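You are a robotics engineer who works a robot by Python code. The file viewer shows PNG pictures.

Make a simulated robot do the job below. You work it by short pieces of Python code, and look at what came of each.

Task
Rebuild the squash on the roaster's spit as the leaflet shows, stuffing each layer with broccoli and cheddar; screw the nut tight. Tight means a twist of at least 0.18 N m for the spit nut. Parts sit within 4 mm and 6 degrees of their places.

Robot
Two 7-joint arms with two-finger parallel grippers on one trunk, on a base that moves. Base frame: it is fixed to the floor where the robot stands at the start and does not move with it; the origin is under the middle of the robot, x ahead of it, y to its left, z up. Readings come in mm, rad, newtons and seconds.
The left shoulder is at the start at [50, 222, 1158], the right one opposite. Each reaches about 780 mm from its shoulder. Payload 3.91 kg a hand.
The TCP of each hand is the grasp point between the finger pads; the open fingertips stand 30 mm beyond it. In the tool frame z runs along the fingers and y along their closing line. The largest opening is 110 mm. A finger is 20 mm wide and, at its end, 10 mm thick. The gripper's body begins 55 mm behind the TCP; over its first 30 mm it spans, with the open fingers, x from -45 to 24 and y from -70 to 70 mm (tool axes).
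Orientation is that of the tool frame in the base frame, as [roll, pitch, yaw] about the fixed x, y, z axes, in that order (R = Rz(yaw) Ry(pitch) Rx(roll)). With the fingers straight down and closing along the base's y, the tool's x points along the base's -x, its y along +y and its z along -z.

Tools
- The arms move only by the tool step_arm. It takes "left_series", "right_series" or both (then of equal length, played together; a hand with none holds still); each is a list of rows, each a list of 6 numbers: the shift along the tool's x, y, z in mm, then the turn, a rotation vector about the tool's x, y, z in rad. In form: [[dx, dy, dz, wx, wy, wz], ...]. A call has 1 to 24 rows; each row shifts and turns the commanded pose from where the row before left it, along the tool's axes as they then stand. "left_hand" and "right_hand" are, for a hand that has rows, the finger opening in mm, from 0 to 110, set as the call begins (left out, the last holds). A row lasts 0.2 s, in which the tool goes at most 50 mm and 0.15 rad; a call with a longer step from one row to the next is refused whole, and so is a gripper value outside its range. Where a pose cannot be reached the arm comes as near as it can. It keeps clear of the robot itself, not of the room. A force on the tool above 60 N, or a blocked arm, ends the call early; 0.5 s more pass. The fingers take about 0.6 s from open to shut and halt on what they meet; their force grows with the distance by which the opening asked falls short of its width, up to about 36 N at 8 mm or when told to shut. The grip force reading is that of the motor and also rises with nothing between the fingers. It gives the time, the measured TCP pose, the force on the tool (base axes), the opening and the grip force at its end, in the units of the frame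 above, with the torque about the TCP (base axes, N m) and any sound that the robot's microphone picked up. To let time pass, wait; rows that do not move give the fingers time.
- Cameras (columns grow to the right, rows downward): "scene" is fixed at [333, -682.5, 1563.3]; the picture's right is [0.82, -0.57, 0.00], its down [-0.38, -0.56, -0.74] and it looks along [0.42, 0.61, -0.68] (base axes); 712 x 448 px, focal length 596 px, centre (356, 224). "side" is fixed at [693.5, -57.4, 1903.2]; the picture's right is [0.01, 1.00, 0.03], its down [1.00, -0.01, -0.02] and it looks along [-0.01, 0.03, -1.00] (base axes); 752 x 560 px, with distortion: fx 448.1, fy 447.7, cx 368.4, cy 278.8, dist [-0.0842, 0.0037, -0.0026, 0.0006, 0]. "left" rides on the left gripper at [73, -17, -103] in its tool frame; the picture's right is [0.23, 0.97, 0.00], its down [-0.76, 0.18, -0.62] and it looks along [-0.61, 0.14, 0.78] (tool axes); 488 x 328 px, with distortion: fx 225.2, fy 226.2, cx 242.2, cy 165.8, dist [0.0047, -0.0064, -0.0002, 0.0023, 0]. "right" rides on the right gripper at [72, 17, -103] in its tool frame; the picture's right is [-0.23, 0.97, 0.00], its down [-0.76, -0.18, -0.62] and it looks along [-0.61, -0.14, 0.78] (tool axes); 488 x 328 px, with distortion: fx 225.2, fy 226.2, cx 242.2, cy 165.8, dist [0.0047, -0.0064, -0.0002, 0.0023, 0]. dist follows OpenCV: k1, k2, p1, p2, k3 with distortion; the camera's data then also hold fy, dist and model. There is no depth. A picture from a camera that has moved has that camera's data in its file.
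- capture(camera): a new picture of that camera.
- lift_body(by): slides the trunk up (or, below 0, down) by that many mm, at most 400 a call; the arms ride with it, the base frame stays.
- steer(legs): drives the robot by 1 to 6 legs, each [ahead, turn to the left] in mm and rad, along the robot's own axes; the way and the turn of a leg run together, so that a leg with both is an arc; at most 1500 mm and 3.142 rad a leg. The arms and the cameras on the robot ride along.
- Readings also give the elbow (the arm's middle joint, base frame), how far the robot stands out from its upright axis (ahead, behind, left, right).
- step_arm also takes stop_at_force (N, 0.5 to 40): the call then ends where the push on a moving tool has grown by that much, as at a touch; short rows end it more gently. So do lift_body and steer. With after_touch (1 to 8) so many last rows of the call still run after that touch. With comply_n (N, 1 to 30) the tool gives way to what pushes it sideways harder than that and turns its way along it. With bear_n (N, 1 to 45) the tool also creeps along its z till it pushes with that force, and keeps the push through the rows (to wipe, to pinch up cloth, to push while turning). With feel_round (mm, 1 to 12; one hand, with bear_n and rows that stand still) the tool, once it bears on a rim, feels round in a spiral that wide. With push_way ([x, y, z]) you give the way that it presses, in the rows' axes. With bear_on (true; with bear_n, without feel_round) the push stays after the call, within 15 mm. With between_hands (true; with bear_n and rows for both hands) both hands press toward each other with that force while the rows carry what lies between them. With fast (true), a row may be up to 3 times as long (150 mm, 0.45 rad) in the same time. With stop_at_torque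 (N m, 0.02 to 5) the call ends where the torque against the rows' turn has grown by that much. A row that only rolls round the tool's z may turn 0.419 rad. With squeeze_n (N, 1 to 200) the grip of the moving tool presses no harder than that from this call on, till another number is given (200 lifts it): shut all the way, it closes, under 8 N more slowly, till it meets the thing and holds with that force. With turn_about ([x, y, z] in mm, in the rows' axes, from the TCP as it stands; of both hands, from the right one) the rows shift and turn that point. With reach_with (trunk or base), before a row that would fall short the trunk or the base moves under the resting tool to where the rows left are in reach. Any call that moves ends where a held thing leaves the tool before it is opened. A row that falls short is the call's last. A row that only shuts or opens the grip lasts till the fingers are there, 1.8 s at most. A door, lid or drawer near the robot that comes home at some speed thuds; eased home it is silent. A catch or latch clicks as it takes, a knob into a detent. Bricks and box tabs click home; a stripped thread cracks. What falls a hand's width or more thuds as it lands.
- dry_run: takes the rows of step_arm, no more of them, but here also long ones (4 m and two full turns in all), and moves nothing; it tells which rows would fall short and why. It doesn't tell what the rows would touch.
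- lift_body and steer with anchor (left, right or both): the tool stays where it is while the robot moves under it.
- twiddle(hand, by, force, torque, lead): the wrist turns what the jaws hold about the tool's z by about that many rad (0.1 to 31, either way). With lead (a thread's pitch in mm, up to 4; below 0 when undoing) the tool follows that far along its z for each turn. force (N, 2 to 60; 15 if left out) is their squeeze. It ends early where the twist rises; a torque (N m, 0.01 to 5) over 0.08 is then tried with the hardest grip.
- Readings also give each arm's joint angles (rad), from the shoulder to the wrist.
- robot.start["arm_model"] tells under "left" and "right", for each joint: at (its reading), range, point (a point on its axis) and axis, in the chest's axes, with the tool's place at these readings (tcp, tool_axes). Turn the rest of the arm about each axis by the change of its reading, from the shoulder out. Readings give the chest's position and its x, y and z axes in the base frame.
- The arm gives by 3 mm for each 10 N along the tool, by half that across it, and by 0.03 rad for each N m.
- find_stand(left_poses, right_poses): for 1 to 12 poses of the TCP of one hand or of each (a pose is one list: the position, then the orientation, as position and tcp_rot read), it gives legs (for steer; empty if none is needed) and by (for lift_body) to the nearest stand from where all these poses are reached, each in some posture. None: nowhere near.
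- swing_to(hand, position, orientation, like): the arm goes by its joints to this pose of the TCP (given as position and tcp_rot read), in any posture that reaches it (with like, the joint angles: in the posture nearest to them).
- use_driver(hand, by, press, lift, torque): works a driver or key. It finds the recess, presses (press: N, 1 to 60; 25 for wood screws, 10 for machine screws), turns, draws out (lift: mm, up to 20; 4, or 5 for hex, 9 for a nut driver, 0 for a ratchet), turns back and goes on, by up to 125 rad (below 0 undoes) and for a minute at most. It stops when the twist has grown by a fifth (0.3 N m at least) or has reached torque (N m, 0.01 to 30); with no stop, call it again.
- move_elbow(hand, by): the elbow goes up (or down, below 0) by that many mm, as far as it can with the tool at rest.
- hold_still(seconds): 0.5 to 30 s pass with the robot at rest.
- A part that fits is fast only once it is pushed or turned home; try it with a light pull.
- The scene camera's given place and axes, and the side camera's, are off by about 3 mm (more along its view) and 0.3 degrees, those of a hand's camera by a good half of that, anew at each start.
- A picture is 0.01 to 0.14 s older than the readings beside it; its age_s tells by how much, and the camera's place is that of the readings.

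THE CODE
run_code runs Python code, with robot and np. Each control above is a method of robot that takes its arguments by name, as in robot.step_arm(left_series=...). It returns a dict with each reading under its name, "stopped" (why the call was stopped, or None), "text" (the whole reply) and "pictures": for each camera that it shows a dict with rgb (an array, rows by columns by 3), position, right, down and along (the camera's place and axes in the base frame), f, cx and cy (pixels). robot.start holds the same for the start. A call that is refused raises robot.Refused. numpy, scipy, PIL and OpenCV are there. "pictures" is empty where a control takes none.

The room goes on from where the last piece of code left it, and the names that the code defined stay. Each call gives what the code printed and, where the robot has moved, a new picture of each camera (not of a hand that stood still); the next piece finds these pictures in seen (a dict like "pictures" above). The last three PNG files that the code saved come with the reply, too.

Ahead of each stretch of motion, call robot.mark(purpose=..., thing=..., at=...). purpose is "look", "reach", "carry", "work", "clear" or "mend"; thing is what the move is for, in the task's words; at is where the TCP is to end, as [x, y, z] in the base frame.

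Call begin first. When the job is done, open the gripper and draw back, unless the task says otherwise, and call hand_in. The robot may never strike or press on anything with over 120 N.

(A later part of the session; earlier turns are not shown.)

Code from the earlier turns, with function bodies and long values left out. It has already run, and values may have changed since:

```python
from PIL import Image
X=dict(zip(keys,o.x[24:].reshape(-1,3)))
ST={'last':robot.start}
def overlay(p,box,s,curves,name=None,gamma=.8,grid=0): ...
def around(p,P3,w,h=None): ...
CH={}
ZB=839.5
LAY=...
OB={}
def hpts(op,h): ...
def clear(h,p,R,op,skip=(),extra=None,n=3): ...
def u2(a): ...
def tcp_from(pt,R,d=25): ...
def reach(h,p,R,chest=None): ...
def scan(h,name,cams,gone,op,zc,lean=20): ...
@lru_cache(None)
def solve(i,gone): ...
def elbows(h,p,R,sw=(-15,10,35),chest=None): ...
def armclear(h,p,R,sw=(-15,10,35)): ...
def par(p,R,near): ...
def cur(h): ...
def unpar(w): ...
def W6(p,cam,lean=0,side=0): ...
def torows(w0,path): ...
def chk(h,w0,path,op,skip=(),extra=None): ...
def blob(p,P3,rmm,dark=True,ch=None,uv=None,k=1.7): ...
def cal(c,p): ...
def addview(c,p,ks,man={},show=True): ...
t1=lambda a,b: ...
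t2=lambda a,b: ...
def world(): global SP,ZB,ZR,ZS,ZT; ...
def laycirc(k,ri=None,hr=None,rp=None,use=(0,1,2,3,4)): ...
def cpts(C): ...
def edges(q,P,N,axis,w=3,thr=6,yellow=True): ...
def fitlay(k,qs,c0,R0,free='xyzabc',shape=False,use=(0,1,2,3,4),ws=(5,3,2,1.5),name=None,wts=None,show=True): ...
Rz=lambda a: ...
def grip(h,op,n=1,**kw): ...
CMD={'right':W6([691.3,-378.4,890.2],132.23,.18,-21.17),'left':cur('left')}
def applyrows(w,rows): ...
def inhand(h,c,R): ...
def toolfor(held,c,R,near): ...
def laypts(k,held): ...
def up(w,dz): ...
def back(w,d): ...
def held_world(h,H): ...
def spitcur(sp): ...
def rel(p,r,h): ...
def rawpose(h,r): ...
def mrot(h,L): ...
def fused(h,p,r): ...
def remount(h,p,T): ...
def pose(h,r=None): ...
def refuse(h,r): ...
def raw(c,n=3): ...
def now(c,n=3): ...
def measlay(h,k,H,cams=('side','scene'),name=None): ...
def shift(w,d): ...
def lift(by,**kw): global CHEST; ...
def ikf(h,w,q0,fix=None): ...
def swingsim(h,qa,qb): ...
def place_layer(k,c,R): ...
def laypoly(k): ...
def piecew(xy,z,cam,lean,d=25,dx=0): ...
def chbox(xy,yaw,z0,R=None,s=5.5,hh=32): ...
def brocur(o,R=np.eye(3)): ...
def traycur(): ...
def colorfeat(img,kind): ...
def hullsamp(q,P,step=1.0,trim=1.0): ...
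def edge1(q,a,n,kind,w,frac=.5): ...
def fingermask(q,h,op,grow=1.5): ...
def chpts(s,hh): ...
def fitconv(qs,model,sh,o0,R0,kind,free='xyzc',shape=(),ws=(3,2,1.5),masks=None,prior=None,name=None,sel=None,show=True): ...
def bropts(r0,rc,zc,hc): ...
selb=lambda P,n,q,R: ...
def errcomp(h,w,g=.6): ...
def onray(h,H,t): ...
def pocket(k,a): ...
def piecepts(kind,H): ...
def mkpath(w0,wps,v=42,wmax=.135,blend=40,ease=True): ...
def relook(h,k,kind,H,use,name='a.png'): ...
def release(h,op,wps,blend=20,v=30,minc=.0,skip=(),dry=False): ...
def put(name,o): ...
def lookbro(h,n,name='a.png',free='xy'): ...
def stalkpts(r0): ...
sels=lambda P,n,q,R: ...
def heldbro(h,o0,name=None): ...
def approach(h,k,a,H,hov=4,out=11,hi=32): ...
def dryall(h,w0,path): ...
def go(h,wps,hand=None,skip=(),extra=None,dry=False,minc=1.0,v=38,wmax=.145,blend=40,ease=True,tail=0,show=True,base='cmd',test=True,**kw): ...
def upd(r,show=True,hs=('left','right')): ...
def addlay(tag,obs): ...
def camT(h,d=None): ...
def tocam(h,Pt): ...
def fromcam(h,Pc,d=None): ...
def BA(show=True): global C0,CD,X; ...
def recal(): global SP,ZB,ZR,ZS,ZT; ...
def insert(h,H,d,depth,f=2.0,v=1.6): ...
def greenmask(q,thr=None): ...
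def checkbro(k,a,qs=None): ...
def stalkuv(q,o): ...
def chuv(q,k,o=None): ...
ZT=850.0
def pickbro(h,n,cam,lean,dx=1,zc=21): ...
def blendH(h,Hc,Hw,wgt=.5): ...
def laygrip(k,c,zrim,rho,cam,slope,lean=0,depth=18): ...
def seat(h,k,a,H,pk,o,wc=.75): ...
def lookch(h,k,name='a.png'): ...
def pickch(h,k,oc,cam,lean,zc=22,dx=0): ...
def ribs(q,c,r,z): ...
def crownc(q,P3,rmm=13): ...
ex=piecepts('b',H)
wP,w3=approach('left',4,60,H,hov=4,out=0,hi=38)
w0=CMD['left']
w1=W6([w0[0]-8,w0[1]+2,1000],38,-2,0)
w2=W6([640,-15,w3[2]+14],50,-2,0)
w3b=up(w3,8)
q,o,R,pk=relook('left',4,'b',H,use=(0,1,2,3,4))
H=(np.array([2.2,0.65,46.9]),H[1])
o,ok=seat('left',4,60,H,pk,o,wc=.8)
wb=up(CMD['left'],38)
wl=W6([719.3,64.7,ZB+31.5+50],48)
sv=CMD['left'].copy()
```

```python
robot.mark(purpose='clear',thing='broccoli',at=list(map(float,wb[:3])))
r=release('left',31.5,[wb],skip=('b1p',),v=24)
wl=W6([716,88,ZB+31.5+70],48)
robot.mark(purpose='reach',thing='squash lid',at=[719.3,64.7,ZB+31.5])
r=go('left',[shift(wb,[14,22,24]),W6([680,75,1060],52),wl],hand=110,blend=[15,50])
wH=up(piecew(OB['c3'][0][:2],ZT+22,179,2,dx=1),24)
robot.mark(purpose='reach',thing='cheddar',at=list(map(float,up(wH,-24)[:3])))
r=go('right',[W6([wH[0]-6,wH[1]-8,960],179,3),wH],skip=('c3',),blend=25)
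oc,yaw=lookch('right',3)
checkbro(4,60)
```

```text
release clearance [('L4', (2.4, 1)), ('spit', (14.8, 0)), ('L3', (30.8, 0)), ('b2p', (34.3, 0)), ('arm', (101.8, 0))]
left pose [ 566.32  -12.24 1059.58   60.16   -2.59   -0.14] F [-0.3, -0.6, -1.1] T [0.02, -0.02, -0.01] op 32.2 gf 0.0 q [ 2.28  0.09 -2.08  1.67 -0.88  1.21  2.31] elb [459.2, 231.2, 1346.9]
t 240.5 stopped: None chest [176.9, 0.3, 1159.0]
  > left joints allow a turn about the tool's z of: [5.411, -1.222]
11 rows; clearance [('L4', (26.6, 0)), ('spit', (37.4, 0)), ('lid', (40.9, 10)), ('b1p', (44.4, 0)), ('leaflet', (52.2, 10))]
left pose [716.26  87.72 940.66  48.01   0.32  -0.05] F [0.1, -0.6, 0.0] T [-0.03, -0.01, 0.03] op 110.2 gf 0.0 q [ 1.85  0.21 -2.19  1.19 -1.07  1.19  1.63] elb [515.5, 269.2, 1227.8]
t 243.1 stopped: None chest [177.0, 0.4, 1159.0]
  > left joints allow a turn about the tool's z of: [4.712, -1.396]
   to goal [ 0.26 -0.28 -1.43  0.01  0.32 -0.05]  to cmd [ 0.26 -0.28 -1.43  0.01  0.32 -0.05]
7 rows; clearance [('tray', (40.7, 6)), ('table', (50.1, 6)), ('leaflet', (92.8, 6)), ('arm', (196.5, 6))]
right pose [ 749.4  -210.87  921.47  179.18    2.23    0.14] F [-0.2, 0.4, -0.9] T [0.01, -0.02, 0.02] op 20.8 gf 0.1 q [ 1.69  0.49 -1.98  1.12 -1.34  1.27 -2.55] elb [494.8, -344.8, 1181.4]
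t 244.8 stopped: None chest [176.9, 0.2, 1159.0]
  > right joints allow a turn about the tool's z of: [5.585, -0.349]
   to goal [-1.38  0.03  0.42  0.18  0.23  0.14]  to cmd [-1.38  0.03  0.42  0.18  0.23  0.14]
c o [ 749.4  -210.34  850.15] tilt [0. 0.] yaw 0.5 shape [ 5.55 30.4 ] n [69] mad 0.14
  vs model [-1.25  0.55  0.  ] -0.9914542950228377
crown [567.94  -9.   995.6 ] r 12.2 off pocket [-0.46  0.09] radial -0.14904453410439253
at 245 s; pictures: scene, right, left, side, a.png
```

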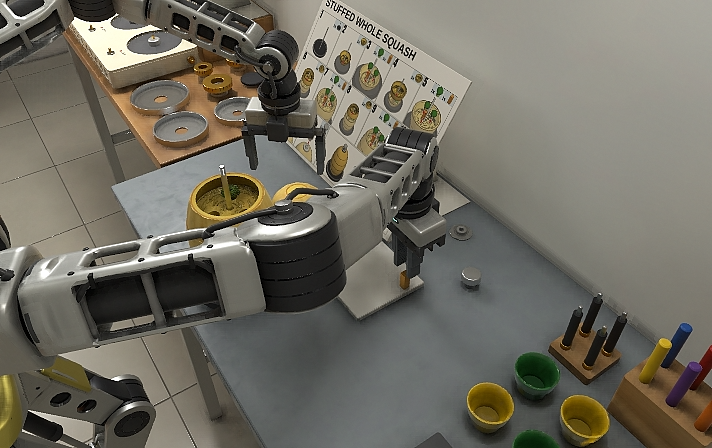

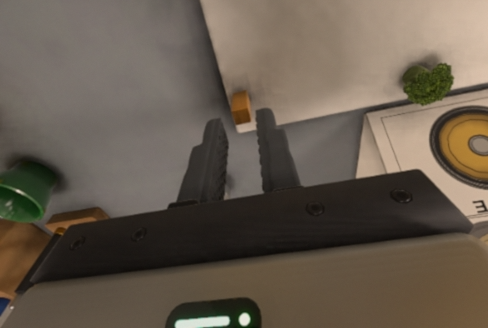

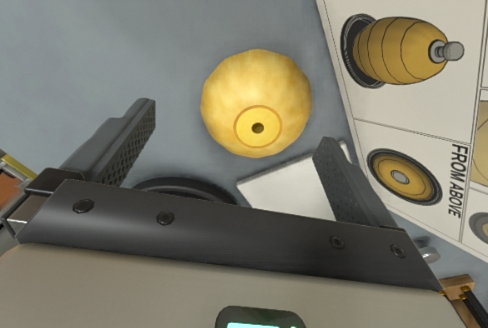

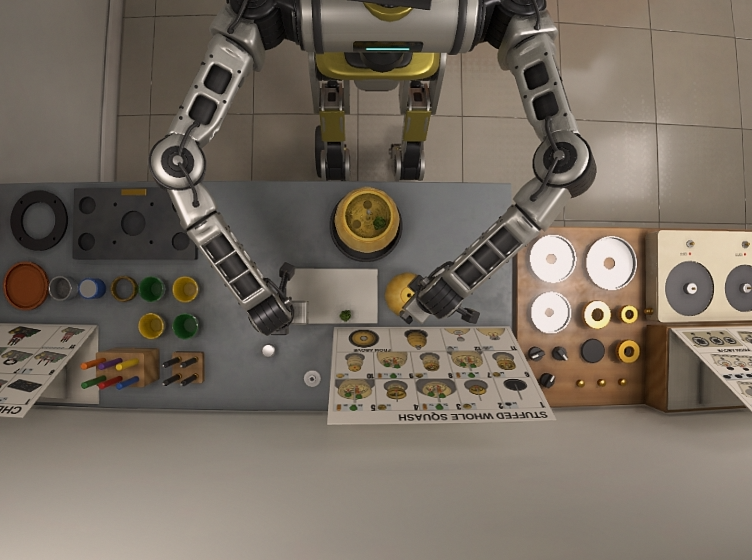

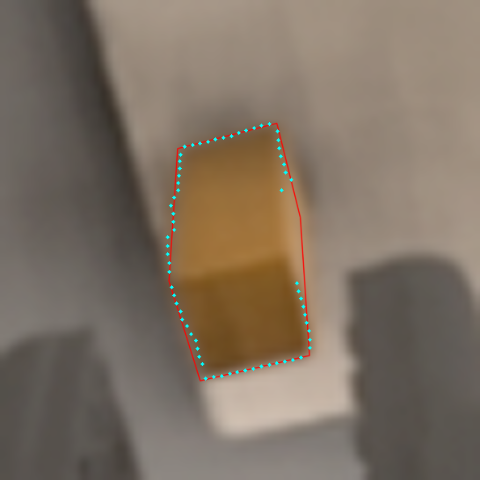

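```python
Hc,Hw=pickch('right',3,oc,179.5,2,dx=1)
H=blendH('right',Hc,Hw); ex=piecepts('c',H); print(H[0])
wP,w3=approach('right',4,180,H,hov=4,out=4,hi=44); print(wP,w3)
w0=CMD['right']; w1=W6([w0[0]-10,w0[1]+2,990],180,2,0); w2=W6([560,-130,w3[2]+6],180,2,0); w2b=shift(w3,[0,-30,6]); 
p=go('right',[up(w0,25),w1,w2,w3,wP],dry=True,extra=ex,skip=('tray',),blend=[12,50,50,14],v=36)
print(clear('right',*unpar(wP),11,extra=ex),clear('right',*unpar(up(wP,-14)),11),clear('right',*unpar(up(wP,-14)),19))
```

```text
4 rows; clearance [('tray', (16.4, 3)), ('table', (25.9, 3)), ('leaflet', (82.5, 3)), ('arm', (192.6, 3))]
right pose [ 750.63 -211.11  897.5   179.68    2.35    0.16] F [-0.3, 0.2, 0.2] T [0.03, -0.02, 0.01] op 20.8 gf 0.0 q [ 1.64  0.48 -1.98  1.09 -1.36  1.24 -2.56] elb [501.0, -343.8, 1171.6]
t 246.1 stopped: None chest [177.0, 0.3, 1159.0]
  > right joints allow a turn about the tool's z of: [5.585, -0.349]
   to goal [-0.35 -0.47  0.7   0.18  0.35  0.16]  to cmd [-0.35 -0.47  0.7   0.18  0.35  0.16]
right pose [ 750.53 -211.26  897.31  179.68    2.35    0.22] F [-0.8, -0.6, 0.2] T [-0.01, -0.03, -0.02] op 11.1 gf 11.6 q [ 1.64  0.48 -1.98  1.09 -1.36  1.24 -2.56] elb [501.0, -343.8, 1171.6]
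t 247.0 stopped: None chest [177.0, 0.2, 1159.0]
  > right joints allow a turn about the tool's z of: [5.585, -0.349]
c o [ 748.96 -211.09  850.15] tilt [0. 0.] yaw 179.7 shape [ 5.55 30.4 ] n [32] mad 0.15
in hand by camera [ 3.51  0.34 47.06] by world [ 1.82  0.55 47.13]
[ 2.73  0.14 48.79]
[ 529.55  -32.29 1038.46  180.44    2.35    0.22] [ 525.55  -32.32 1082.46  180.44    2.35    0.22]
16 rows; clearance [('L4', (4.0, 15)), ('spit', (8.3, 11)), ('table', (19.5, 0)), ('b1p', (19.8, 15)), ('c4p', (23.9, 15))]
every row is in reach
[('L4', 4.0), ('spit', 11.1), ('b1p', 19.8)] [('L4', 6.2), ('spit', 11.1), ('b1p', 16.4)] [('L4', 4.9), ('spit', 12.8), ('b1p', 15.7)]
at 247 s; pictures: scene, right, side, a.png
```

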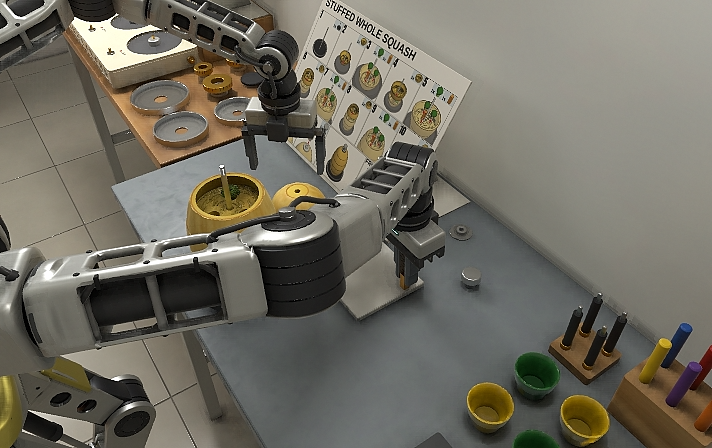

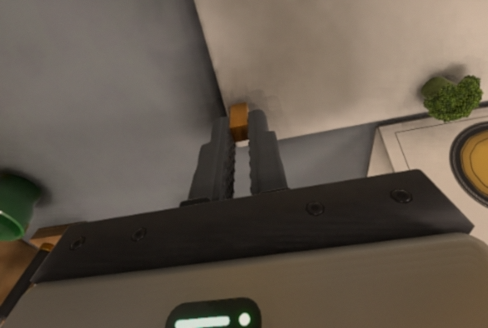

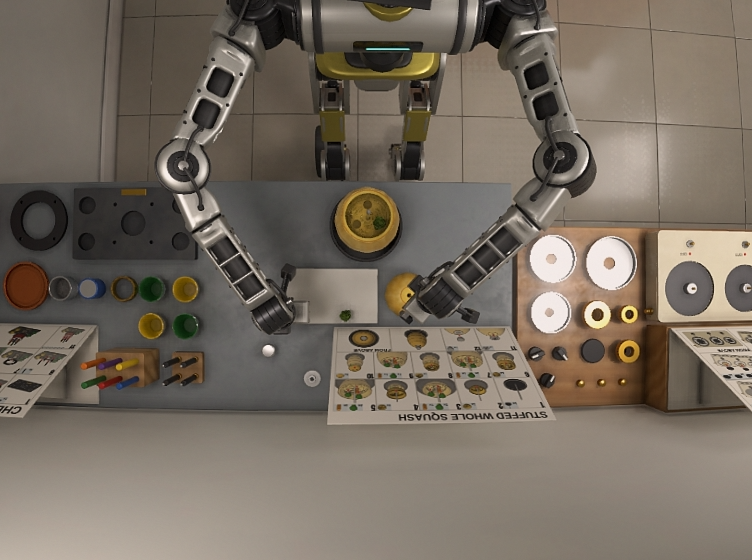

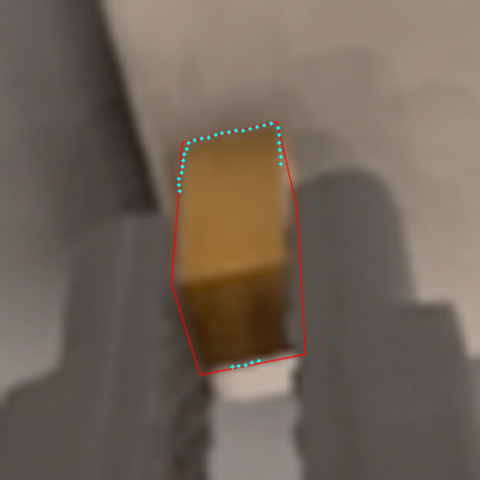

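```python
wP,w3=approach('right',4,180,H,hov=4.5,out=6,hi=44)
w2=W6([520,-135,w3[2]+4],180,2,0)
robot.mark(purpose='carry',thing='cheddar',at=list(map(float,up(wP,-14)[:3])))
r=go('right',[up(w0,25),w1,w2,w3,wP],extra=ex,skip=('tray',),blend=[12,50,50,14],v=36,tail=1)
q,o,R,pk=relook('right',4,'c',H,use=(0,1,2,3,4))
```

```text
18 rows; clearance [('L4', (4.5, 16)), ('spit', (11.1, 16)), ('table', (19.2, 0)), ('b1p', (20.1, 16)), ('c4p', (24.4, 16))]
right pose [ 528.28  -34.62 1039.1   180.63    2.59    0.39] F [0.4, 0.5, -0.3] T [-0.02, -0.07, 0.02] op 11.0 gf 11.2 q [ 2.09  0.37 -1.87  1.98 -1.2   1.31 -1.66] elb [477.3, -311.5, 1297.3]
t 250.9 stopped: None chest [176.9, 0.3, 1159.4]
  > right joints allow a turn about the tool's z of: [5.411, -1.396]
   to goal [-1.27 -2.33  0.14  0.19  0.24  0.17]  to cmd [-1.27 -2.33  0.14  0.19  0.24  0.17]
L4 c [554.78 -31.81 985.15] tilt(deg x,y) [0. 0.] yaw 60.2 shape [45.29 24.98  8.8 ] n [84] mad 0.08
piece [527.76 -34.81 990.23] tilt [-0.24  0.17] pocket [528.28 -31.9  985.15] pocket-piece [ 0.52  2.91 -5.08]
at 251 s; pictures: scene, right, side, a.png
```

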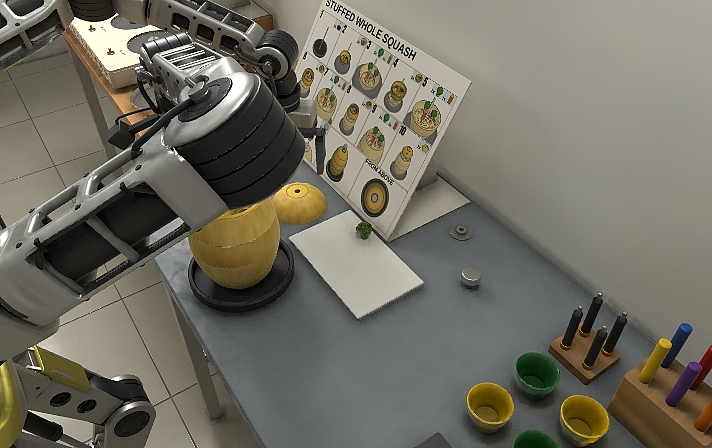

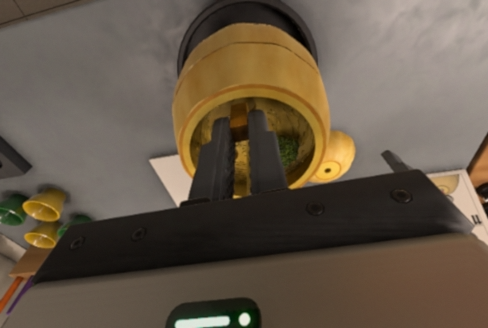

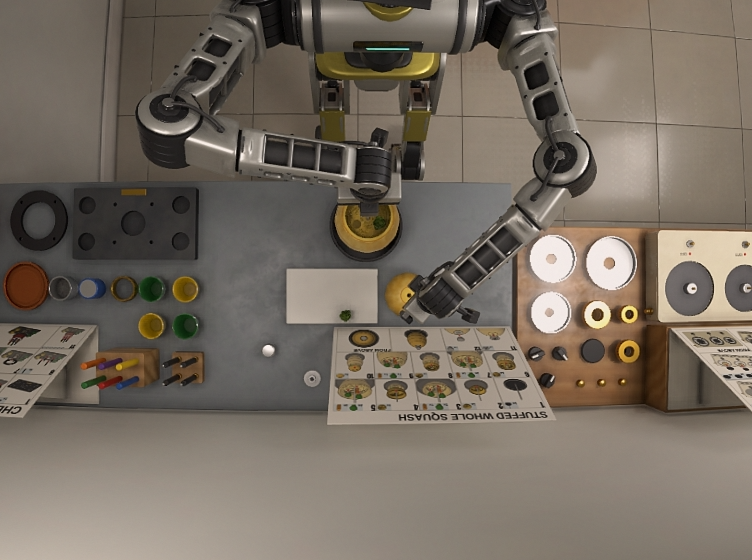

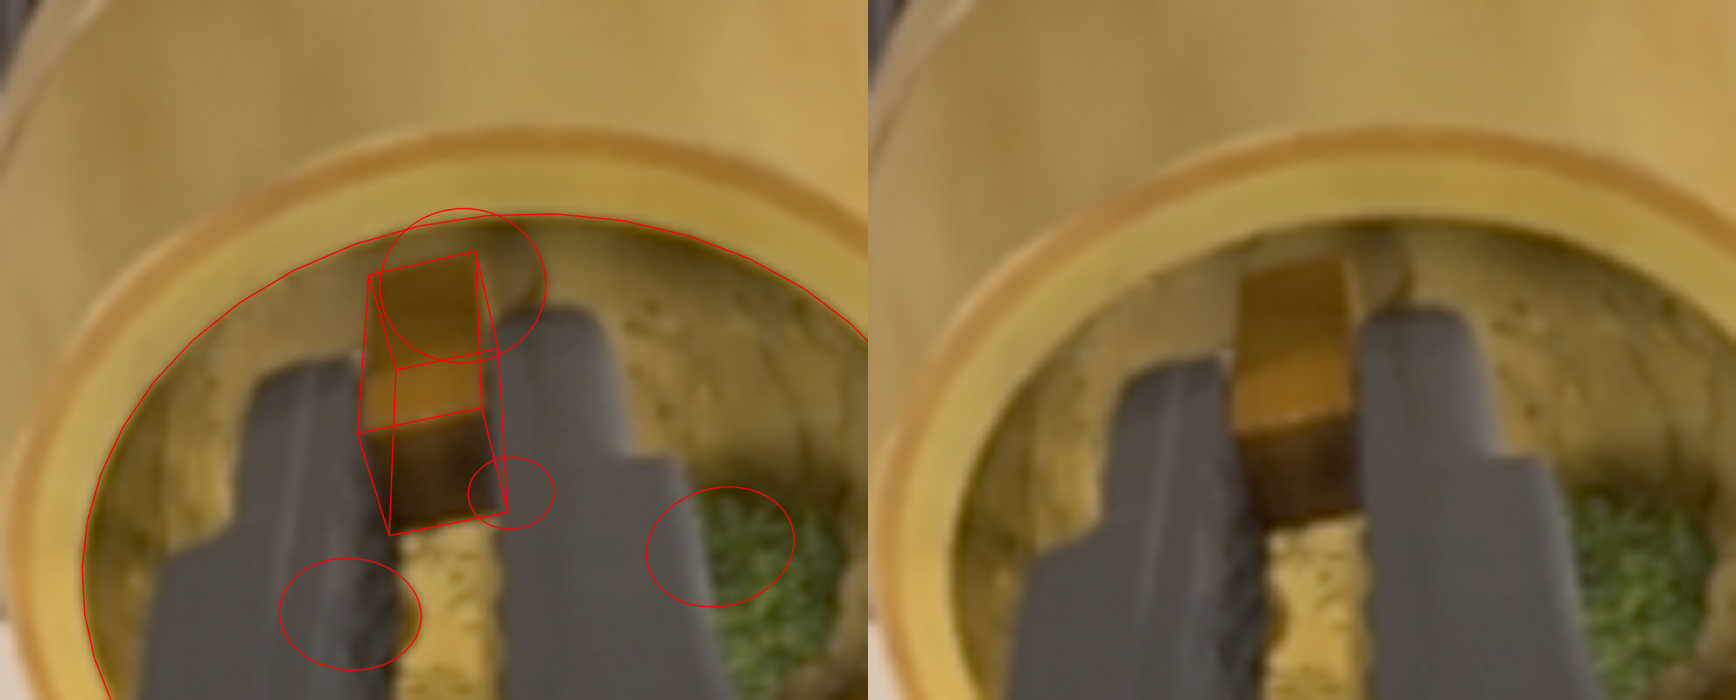

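```python
d=pk-o
r=go('right',[shift(CMD['right'],[d[0],d[1]*.9,d[2]+2.6])],v=2,extra=ex,tail=1)
q,o,R,pk=relook('right',4,'c',H,use=(0,1,2,3,4))
```

```text
3 rows; clearance [('L4', (2.0, 1)), ('spit', (9.9, 1)), ('b1p', (17.8, 1)), ('c4p', (22.0, 1)), ('arm', (107.1, 1))]
right pose [ 529.52  -30.73 1036.09  180.6     2.58    0.38] F [0.1, -0.1, 0.0] T [0.01, 0.0, -0.02] op 11.0 gf 11.0 q [ 2.08  0.35 -1.87  1.97 -1.2   1.31 -1.65] elb [480.3, -307.1, 1296.3]
t 251.5 stopped: None chest [177.0, 0.3, 1159.4]
  > right joints allow a turn about the tool's z of: [5.411, -1.396]
   to goal [-0.56 -1.06 -0.39  0.17  0.23  0.16]  to cmd [-0.56 -1.06 -0.39  0.17  0.23  0.16]
L4 c [555.5  -31.78 984.85] tilt(deg x,y) [0. 0.] yaw 60.6 shape [45.29 24.98  8.8 ] n [78] mad 0.12
piece [528.98 -30.91 987.22] tilt [-0.23  0.16] pocket [529.01 -32.07 984.85] pocket-piece [ 0.02 -1.16 -2.38]
at 252 s; pictures: scene, right, side, a.png
```

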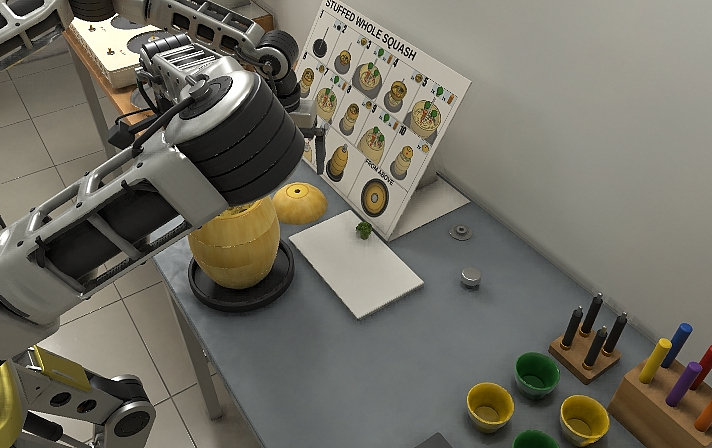

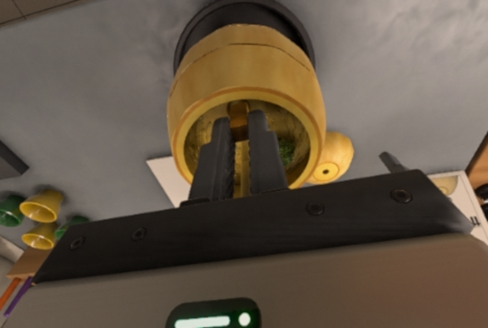

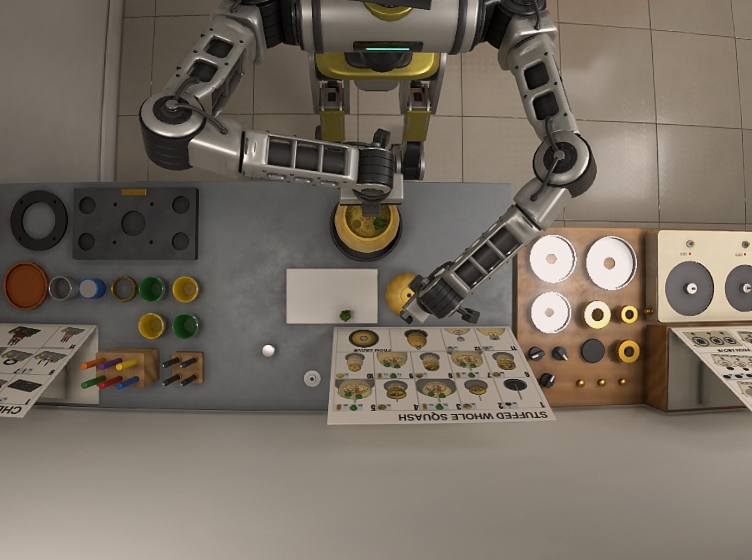

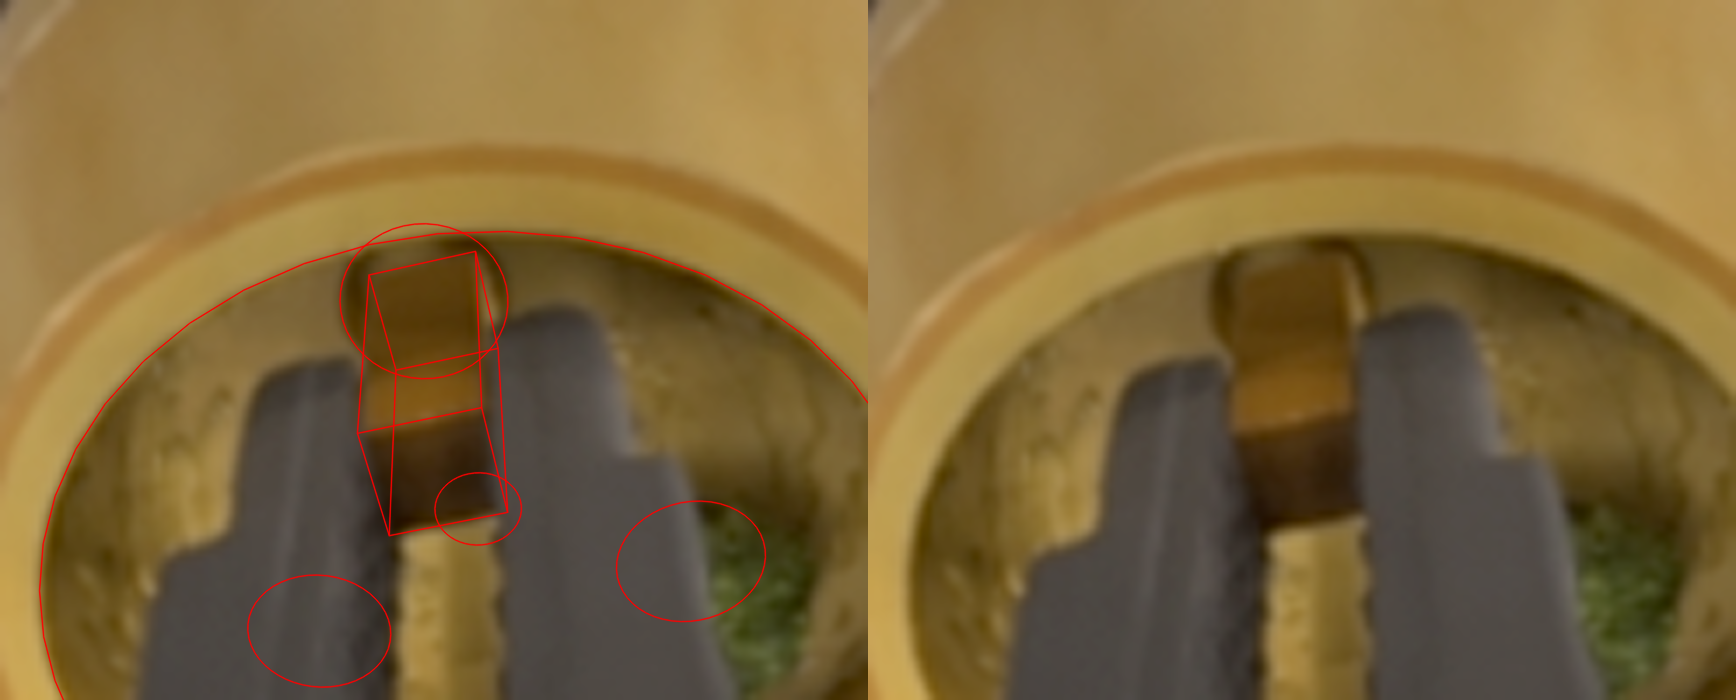

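```python
pk2=pk+[0,-.2,0]
o,ok=seat('right',4,180,H,pk2,o,wc=.9); print(ok)
```

```text
correction [ 0.   -1.37 -2.38]
right pose [ 528.79  -32.99 1032.64  180.63    2.6     0.31] F [-0.2, 0.5, 0.0] T [0.01, 0.05, 0.03] op 11.0 gf 11.6 q [ 2.08  0.36 -1.87  1.98 -1.21  1.3  -1.65] elb [478.2, -308.6, 1292.0]
t 253.0 stopped: stopped in row 5 (right hand): the force on the tool changed by as much as was asked; the commanded pose now lies on the row's line, as far along as the tool got chest [176.9, 0.2, 1159.4]
  > right joints allow a turn about the tool's z of: [5.411, -1.396]
  > stopped in row 5 (right hand): the force on the tool changed by as much as was asked; the commanded pose now lies on the row's line, as far along as the tool got
piece [528.27 -33.11 983.78] depth 1.1 off [-0.74 -0.84]
False
at 253 s; pictures: scene, right, side
```

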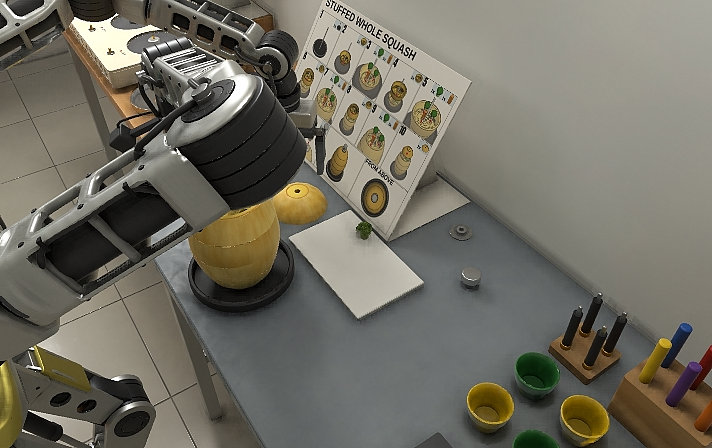

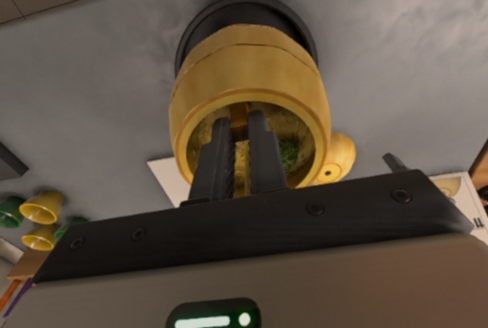

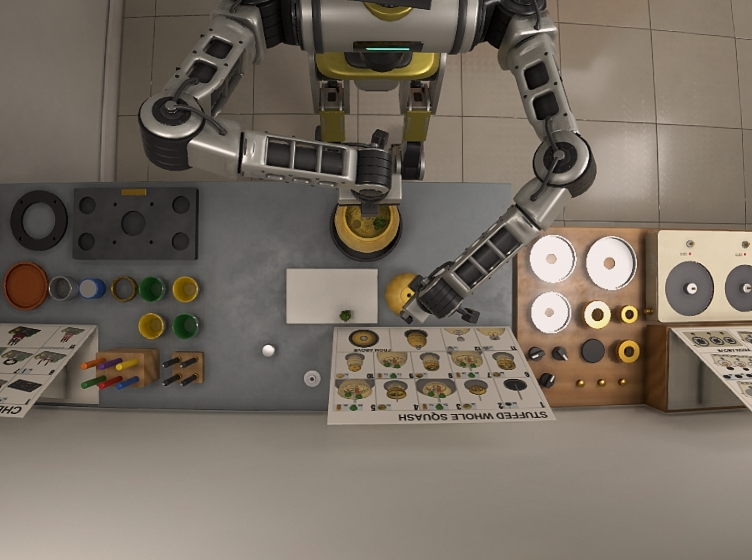

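```python
q,o,R,pk=relook('right',4,'c',H,use=(0,1,2,3,4))
```

```text
L4 c [554.89 -31.47 984.96] tilt(deg x,y) [0. 0.] yaw 60.7 shape [45.29 24.98  8.8 ] n [74] mad 0.1
piece [528.27 -33.11 983.78] tilt [-0.25  0.08] pocket [528.39 -31.77 984.96] pocket-piece [0.12 1.34 1.19]
at 253 s; pictures: a.png
```

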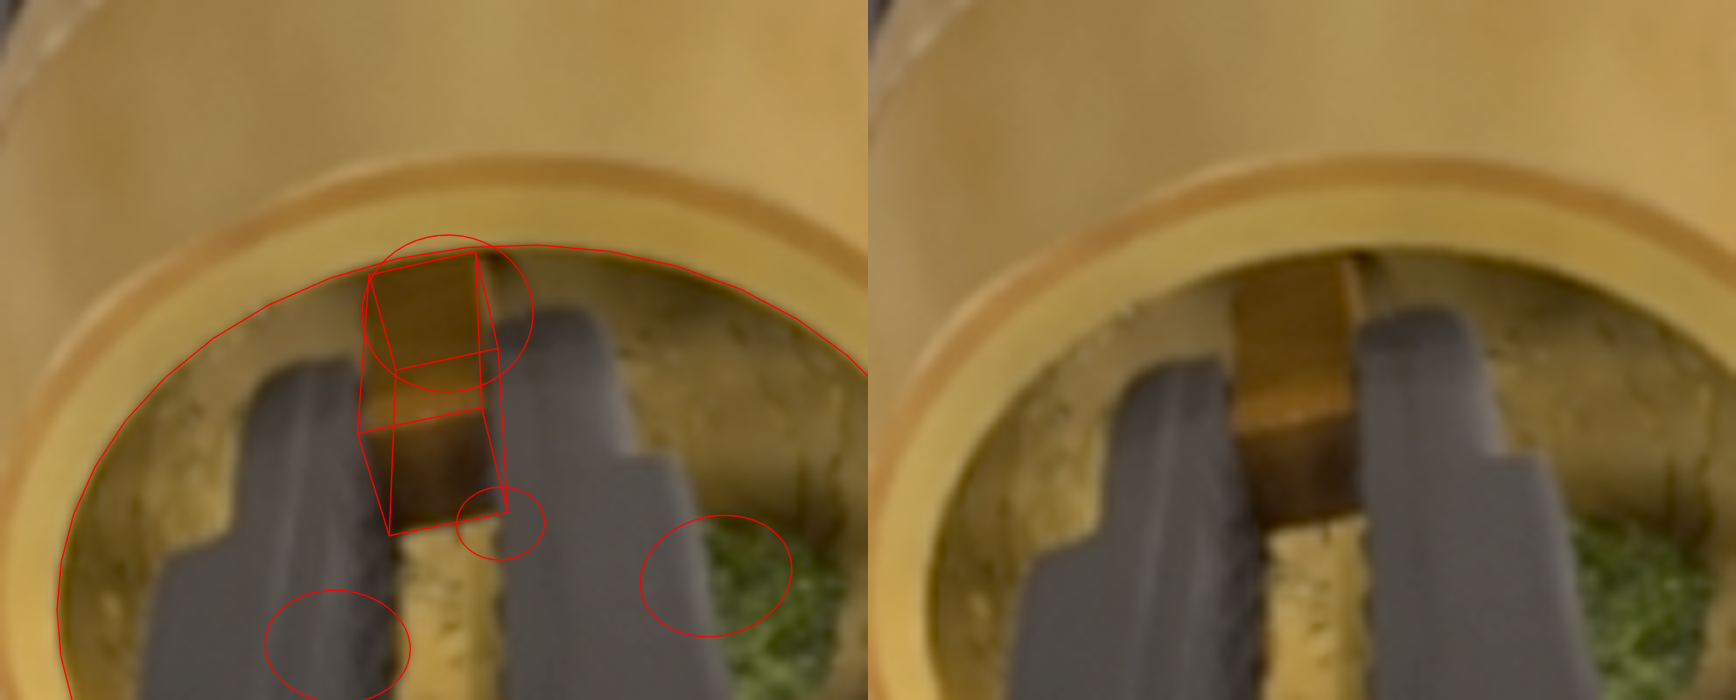

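```python
dv=H[0]-camT('right')[0]; dv/=np.linalg.norm(dv); H=(H[0]-dv*1.2,H[1]); o,R=held_world('right',H); print(H[0],o,pk-o)
w0=CMD['right']; w1=shift(w0,[.55,1.05,.5]); w2=up(w1,-12.5)
path=np.vstack([w1,w1,mkpath(w1,[w2],1.6,ease=False)]); rows=torows(w0,path)
r=upd(robot.step_arm(right_series=rows,stop_at_force=2.2),True,('right',))
CMD['right']=cur('right') if r['stopped'] else applyrows(w0,rows)
o,R=held_world('right',H); print('piece',o,'depth',pk[2]-o[2],'off',(o-pk)[:2])
```

```text
[ 3.22  0.27 47.7 ] [527.73 -32.99 984.84] [0.66 1.21 0.12]
right pose [ 529.46  -31.51 1023.22  180.66    2.56    0.35] F [-0.1, -0.2, 0.0] T [0.02, 0.03, 0.0] op 11.0 gf 11.7 q [ 2.06  0.35 -1.89  1.98 -1.24  1.28 -1.64] elb [481.0, -306.8, 1289.0]
t 255.7 stopped: stopped in row 10 (right hand): the force on the tool changed by as much as was asked; the commanded pose now lies on the row's line, as far along as the tool got chest [176.9, 0.2, 1159.4]
  > right joints allow a turn about the tool's z of: [5.411, -1.396]
  > stopped in row 10 (right hand): the force on the tool changed by as much as was asked; the commanded pose now lies on the row's line, as far along as the tool got
piece [528.38 -31.55 975.43] depth 9.538274249434608 off [-0.01  0.23]
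at 256 s; pictures: scene, right, side
```

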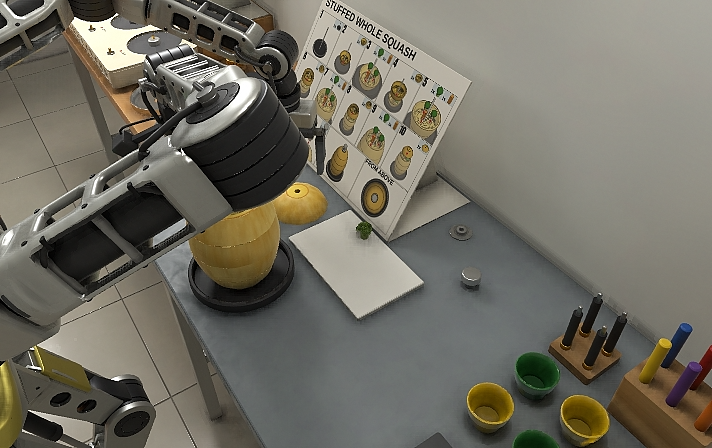

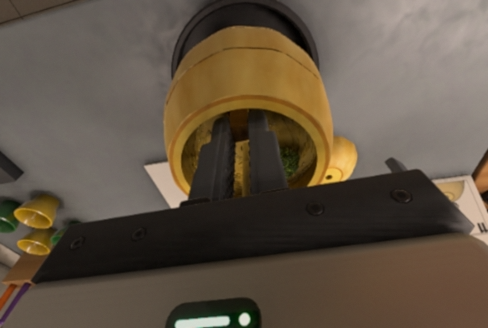

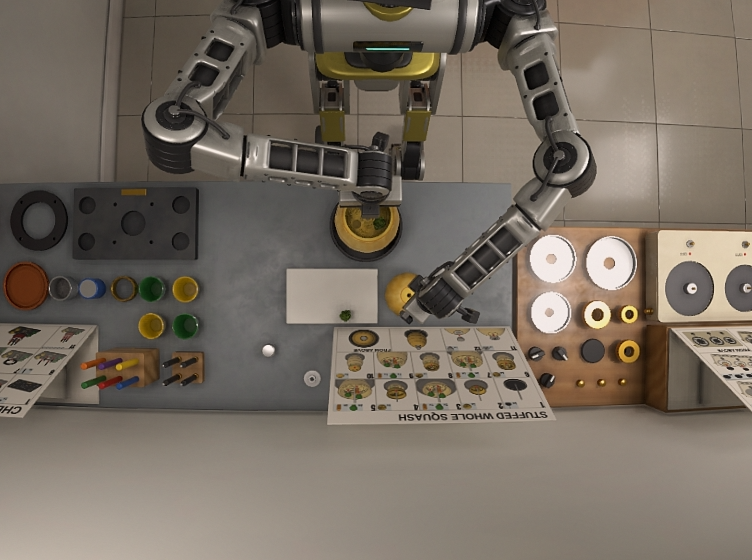

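```python
put('c3',o)
wb=up(CMD['right'],40)
release('right',17,[wb],dry=True,skip=('c3p',))
pk,b=pocket(4,-60)
for lean in (0,2,4):
  for dx in (-2,-3):
    w=piecew(pk[:2],pk[2]-10+21.5,b+180,lean,dx=dx); print(lean,dx,[clear('right',*unpar(w),op,n=3) for op in (27,32)],clear('right',*unpar(up(w,30)),27,n=2),round(reach('right',*unpar(w))))
for cam in (180,165,150,135):
    w=piecew(OB['b3'][0][:2],ZT+21.5,cam,2,dx=-3); print(cam,clear('right',*unpar(w),35,skip=('b3',)),round(reach('right',*unpar(w))),round(armclear('right',*unpar(w))))
    p,R=unpar(w); Q=p+hpts(35,'right')@R.T; pl,Rl=pose('left'); QL=pl+hpts(110,'left')@Rl.T
    from scipy.spatial import cKDTree
    print('   hand-hand',cKDTree(QL).query(Q)[0].min().round())
wH=up(piecew(OB['b3'][0][:2],ZT+21.5,160,2,dx=-3),22)
sv=CMD['right'].copy(); CMD['right']=wb
wps=[shift(wb,[-4,-14,22]),W6([570,-120,1080],174,2),W6([720,-110,1020],164,2),up(wH,25),wH]
go('right',wps,hand=35,dry=True,blend=[12,40,50,14],skip=('b3',))
CMD['right']=sv
```

```text
release clearance [('L4', (5.5, 0)), ('spit', (11.9, 0)), ('b1p', (16.7, 0)), ('L3', (36.8, 0)), ('arm', (104.9, 0))]
0 -2 [[('L4', 2.6), ('spit', 12.6), ('b1p', 13.3)], [('L4', 2.1), ('b1p', 13.3), ('spit', 14.6)]] [('L4', 12.0), ('spit', 15.0)] 385
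0 -3 [[('L4', 2.8), ('spit', 12.0), ('b1p', 12.3)], [('L4', 2.5), ('b1p', 12.3), ('spit', 14.1)]] [('L4', 12.3), ('spit', 14.2)] 385
2 -2 [[('L4', 3.0), ('spit', 11.2), ('b1p', 13.2)], [('L4', 2.5), ('b1p', 13.3), ('spit', 13.4)]] [('L4', 12.3), ('spit', 14.1)] 384
2 -3 [[('L4', 3.3), ('spit', 10.7), ('b1p', 12.2)], [('L4', 2.8), ('b1p', 12.3), ('spit', 13.0)]] [('L4', 12.5), ('spit', 13.5)] 384
4 -2 [[('L4', 3.3), ('spit', 10.1), ('b1p', 13.2)], [('L4', 2.8), ('spit', 12.4), ('b1p', 13.2)]] [('L4', 12.5), ('spit', 13.3)] 384
4 -3 [[('L4', 3.7), ('spit', 9.8), ('b1p', 12.2)], [('L4', 3.0), ('spit', 12.1), ('b1p', 12.2)]] [('spit', 12.6), ('L4', 12.7)] 384
180 [('tray', 16.0), ('table', 25.5), ('leaflet', 28.1)] 550 103
   hand-hand 57.0
165 [('tray', 16.0), ('leaflet', 22.5), ('table', 25.5)] 551 101
   hand-hand 52.0
150 [('tray', 16.0), ('leaflet', 17.3), ('table', 25.5)] 552 99
   hand-hand 37.0
135 [('leaflet', 13.4), ('tray', 16.0), ('table', 25.5)] 554 97
   hand-hand 22.0
14 rows; clearance [('spit', (7.3, 1)), ('L4', (31.2, 4)), ('leaflet', (31.7, 13)), ('c3p', (37.8, 0)), ('tray', (38.0, 13))]
every row is in reach
at 256 s; pictures: scene, side
```

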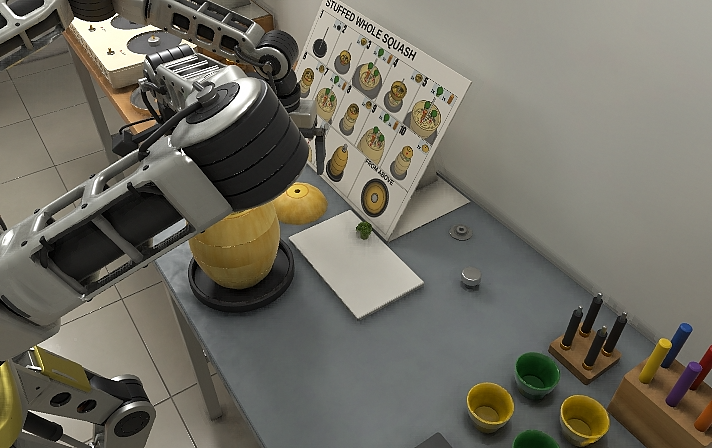

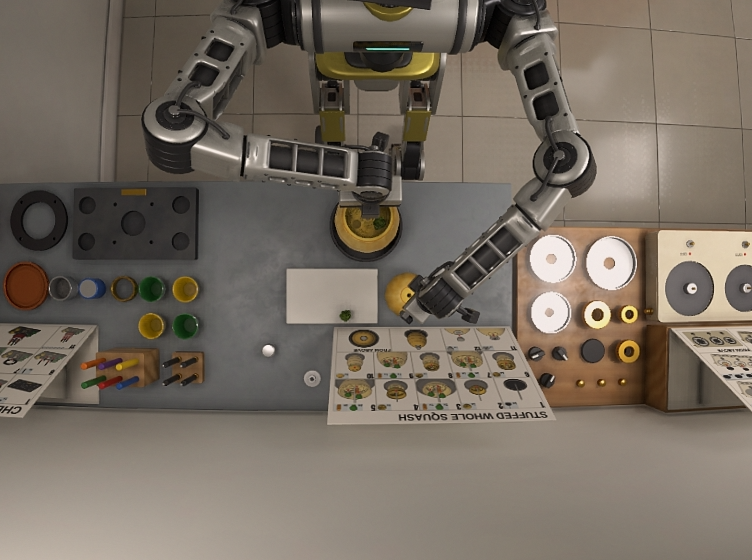

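```python
robot.mark(purpose='clear',thing='cheddar',at=list(map(float,wb[:3])))
r=release('right',17,[wb],skip=('c3p',),v=24)
wH=up(piecew(OB['b3'][0][:2],ZT+21.5,170,2,dx=-3),22)
wps=[shift(wb,[-8,-14,30]),W6([560,-120,1090],177,2),W6([720,-110,1020],172,2),up(wH,25),wH]
robot.mark(purpose='reach',thing='broccoli',at=list(map(float,up(wH,-22)[:3])))
r=go('right',wps,hand=35,blend=[12,40,50,14],skip=('b3',),minc=9)
ob=lookbro('right','b3')
qs=now('side',6); Image.fromarray(overlay(qs,around(qs,LAY[4]['pose'][0],40),10,[])).save('b.png')
```

```text
release clearance [('L4', (5.3, 0)), ('spit', (11.9, 0)), ('b1p', (15.9, 0)), ('c4p', (34.0, 0)), ('arm', (102.2, 0))]
right pose [ 530.42  -31.   1063.23  180.63    2.58    0.32] F [0.3, 0.4, 0.5] T [0.04, 0.0, 0.01] op 17.3 gf 0.0 q [ 2.11  0.37 -1.82  1.94 -1.15  1.37 -1.68] elb [474.6, -310.0, 1301.8]
t 257.4 stopped: None chest [177.0, 0.3, 1159.4]
  > right joints allow a turn about the tool's z of: [5.411, -1.396]
14 rows; clearance [('spit', (9.4, 2)), ('L4', (33.3, 0)), ('leaflet', (35.4, 13)), ('tray', (38.0, 13)), ('c3p', (39.0, 0))]
right pose [759.98 -81.39 917.01 170.11   1.9    0.23] F [0.2, -0.5, 0.2] T [-0.02, 0.01, -0.04] op 34.9 gf 0.1 q [ 1.64  0.13 -1.98  0.87 -1.28  1.3  -2.28] elb [523.9, -241.7, 1173.0]
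t 260.6 stopped: None chest [177.0, 0.3, 1158.6]
  > right joints allow a turn about the tool's z of: [5.411, -0.698]
   to goal [-0.49  0.02 -1.4   0.11 -0.1   0.23]  to cmd [-0.49  0.02 -1.4   0.11 -0.1   0.23]
b o [764.73 -82.41 850.07] tilt [0. 0.] yaw 0.0 shape [ 7.  13.3 20.   9. ] n [32] mad 0.37
  vs model [ 0.45 -0.33  0.  ]
at 261 s; pictures: scene, right, side, a.png, b.png
```

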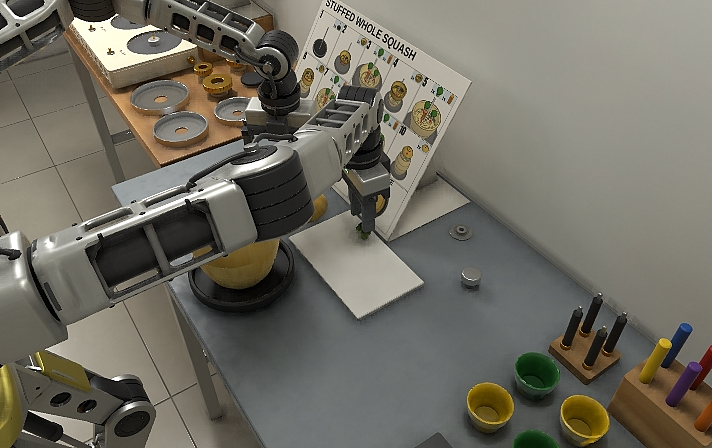

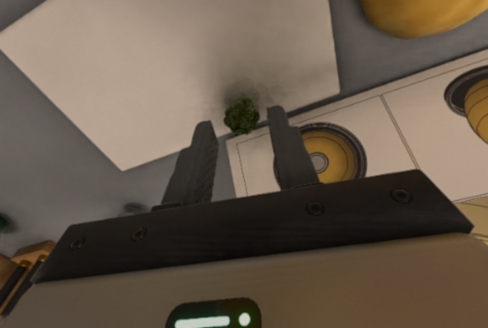

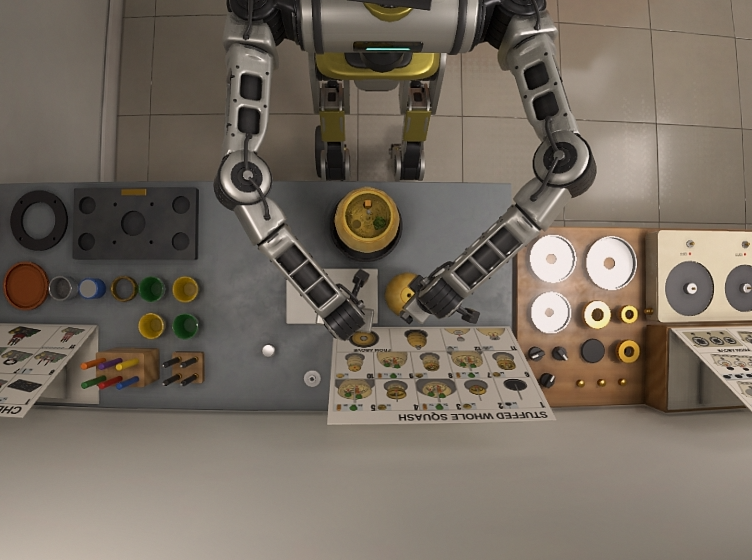

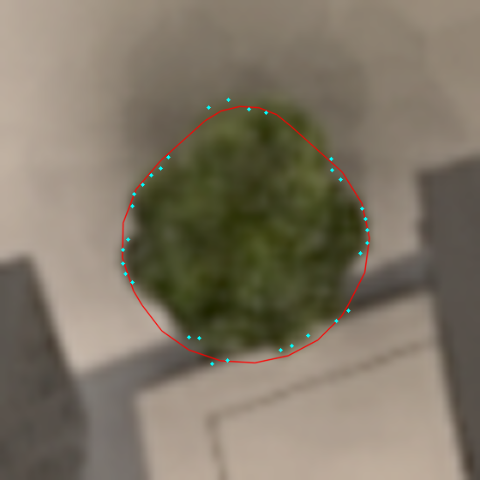

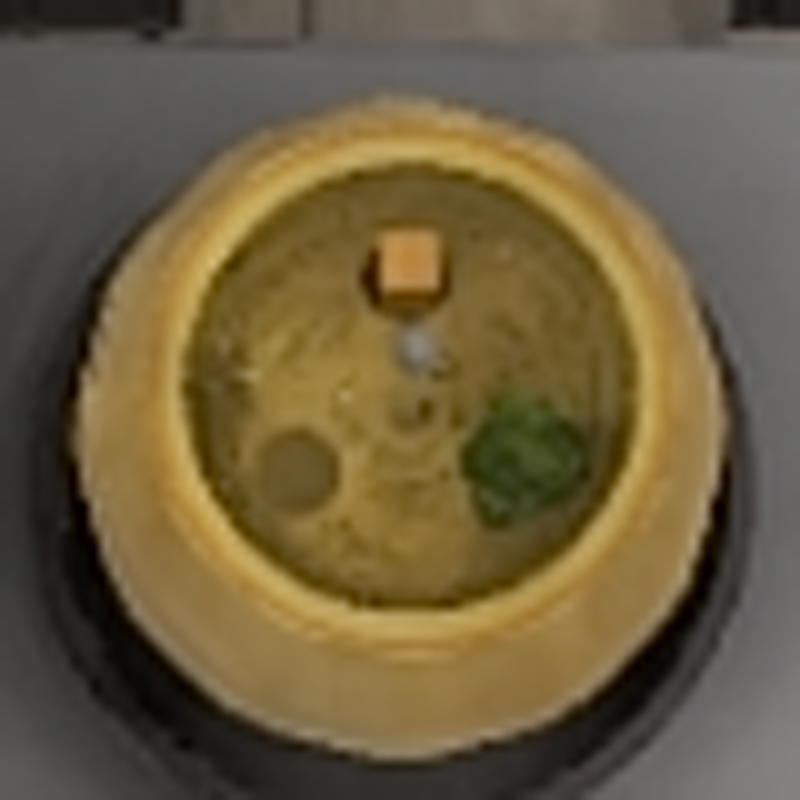

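```python
Hc,Hw=pickbro('right','b3',170,2,dx=-3,zc=21.5)
```

```text
b o [764.54 -82.43 850.07] tilt [0. 0.] yaw 0.0 shape [ 7.  13.3 20.   9. ] n [31] mad 0.37
  vs model [ 0.26 -0.35  0.  ]
4 rows; clearance [('tray', (16.9, 3)), ('leaflet', (24.5, 3)), ('table', (26.3, 3)), ('L4', (39.4, 3)), ('arm', (101.8, 3))]
right pose [761.47 -80.77 896.5  170.1    1.89   0.21] F [0.6, -0.1, 0.5] T [-0.01, 0.01, -0.01] op 34.9 gf 0.2 q [ 1.6   0.12 -1.98  0.84 -1.3   1.27 -2.29] elb [525.9, -237.0, 1160.0]
t 261.6 stopped: None chest [177.0, 0.3, 1158.6]
  > right joints allow a turn about the tool's z of: [5.411, -0.698]
   to goal [ 0.57  0.83 -0.76  0.1  -0.11  0.21]  to cmd [ 0.57  0.83 -0.76  0.1  -0.11  0.21]
b o [764.48 -81.05 850.07] tilt [0. 0.] yaw 0.0 shape [7.] n [13] mad 0.33
right pose [761.47 -80.88 896.41 170.1    1.89   0.21] F [0.9, 0.2, 0.5] T [0.0, -0.01, -0.01] op 26.1 gf 9.4 q [ 1.6   0.12 -1.98  0.84 -1.3   1.27 -2.29] elb [525.9, -237.0, 1160.0]
t 262.6 stopped: None chest [177.0, 0.2, 1158.6]
  > right joints allow a turn about the tool's z of: [5.411, -0.698]
b o [764.52 -79.69 850.07] tilt [0. 0.] yaw 0.0 shape [ 7.  13.3 20.   9. ] n [39] mad 0.29
b o [764.51 -79.66 850.07] tilt [0. 0.] yaw 0.0 shape [7.] n [15] mad 0.3
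in hand by camera [-1.26  1.89 46.4 ] by world [-1.44 -0.54 46.41]
at 263 s; pictures: scene, right, side, a.png
```

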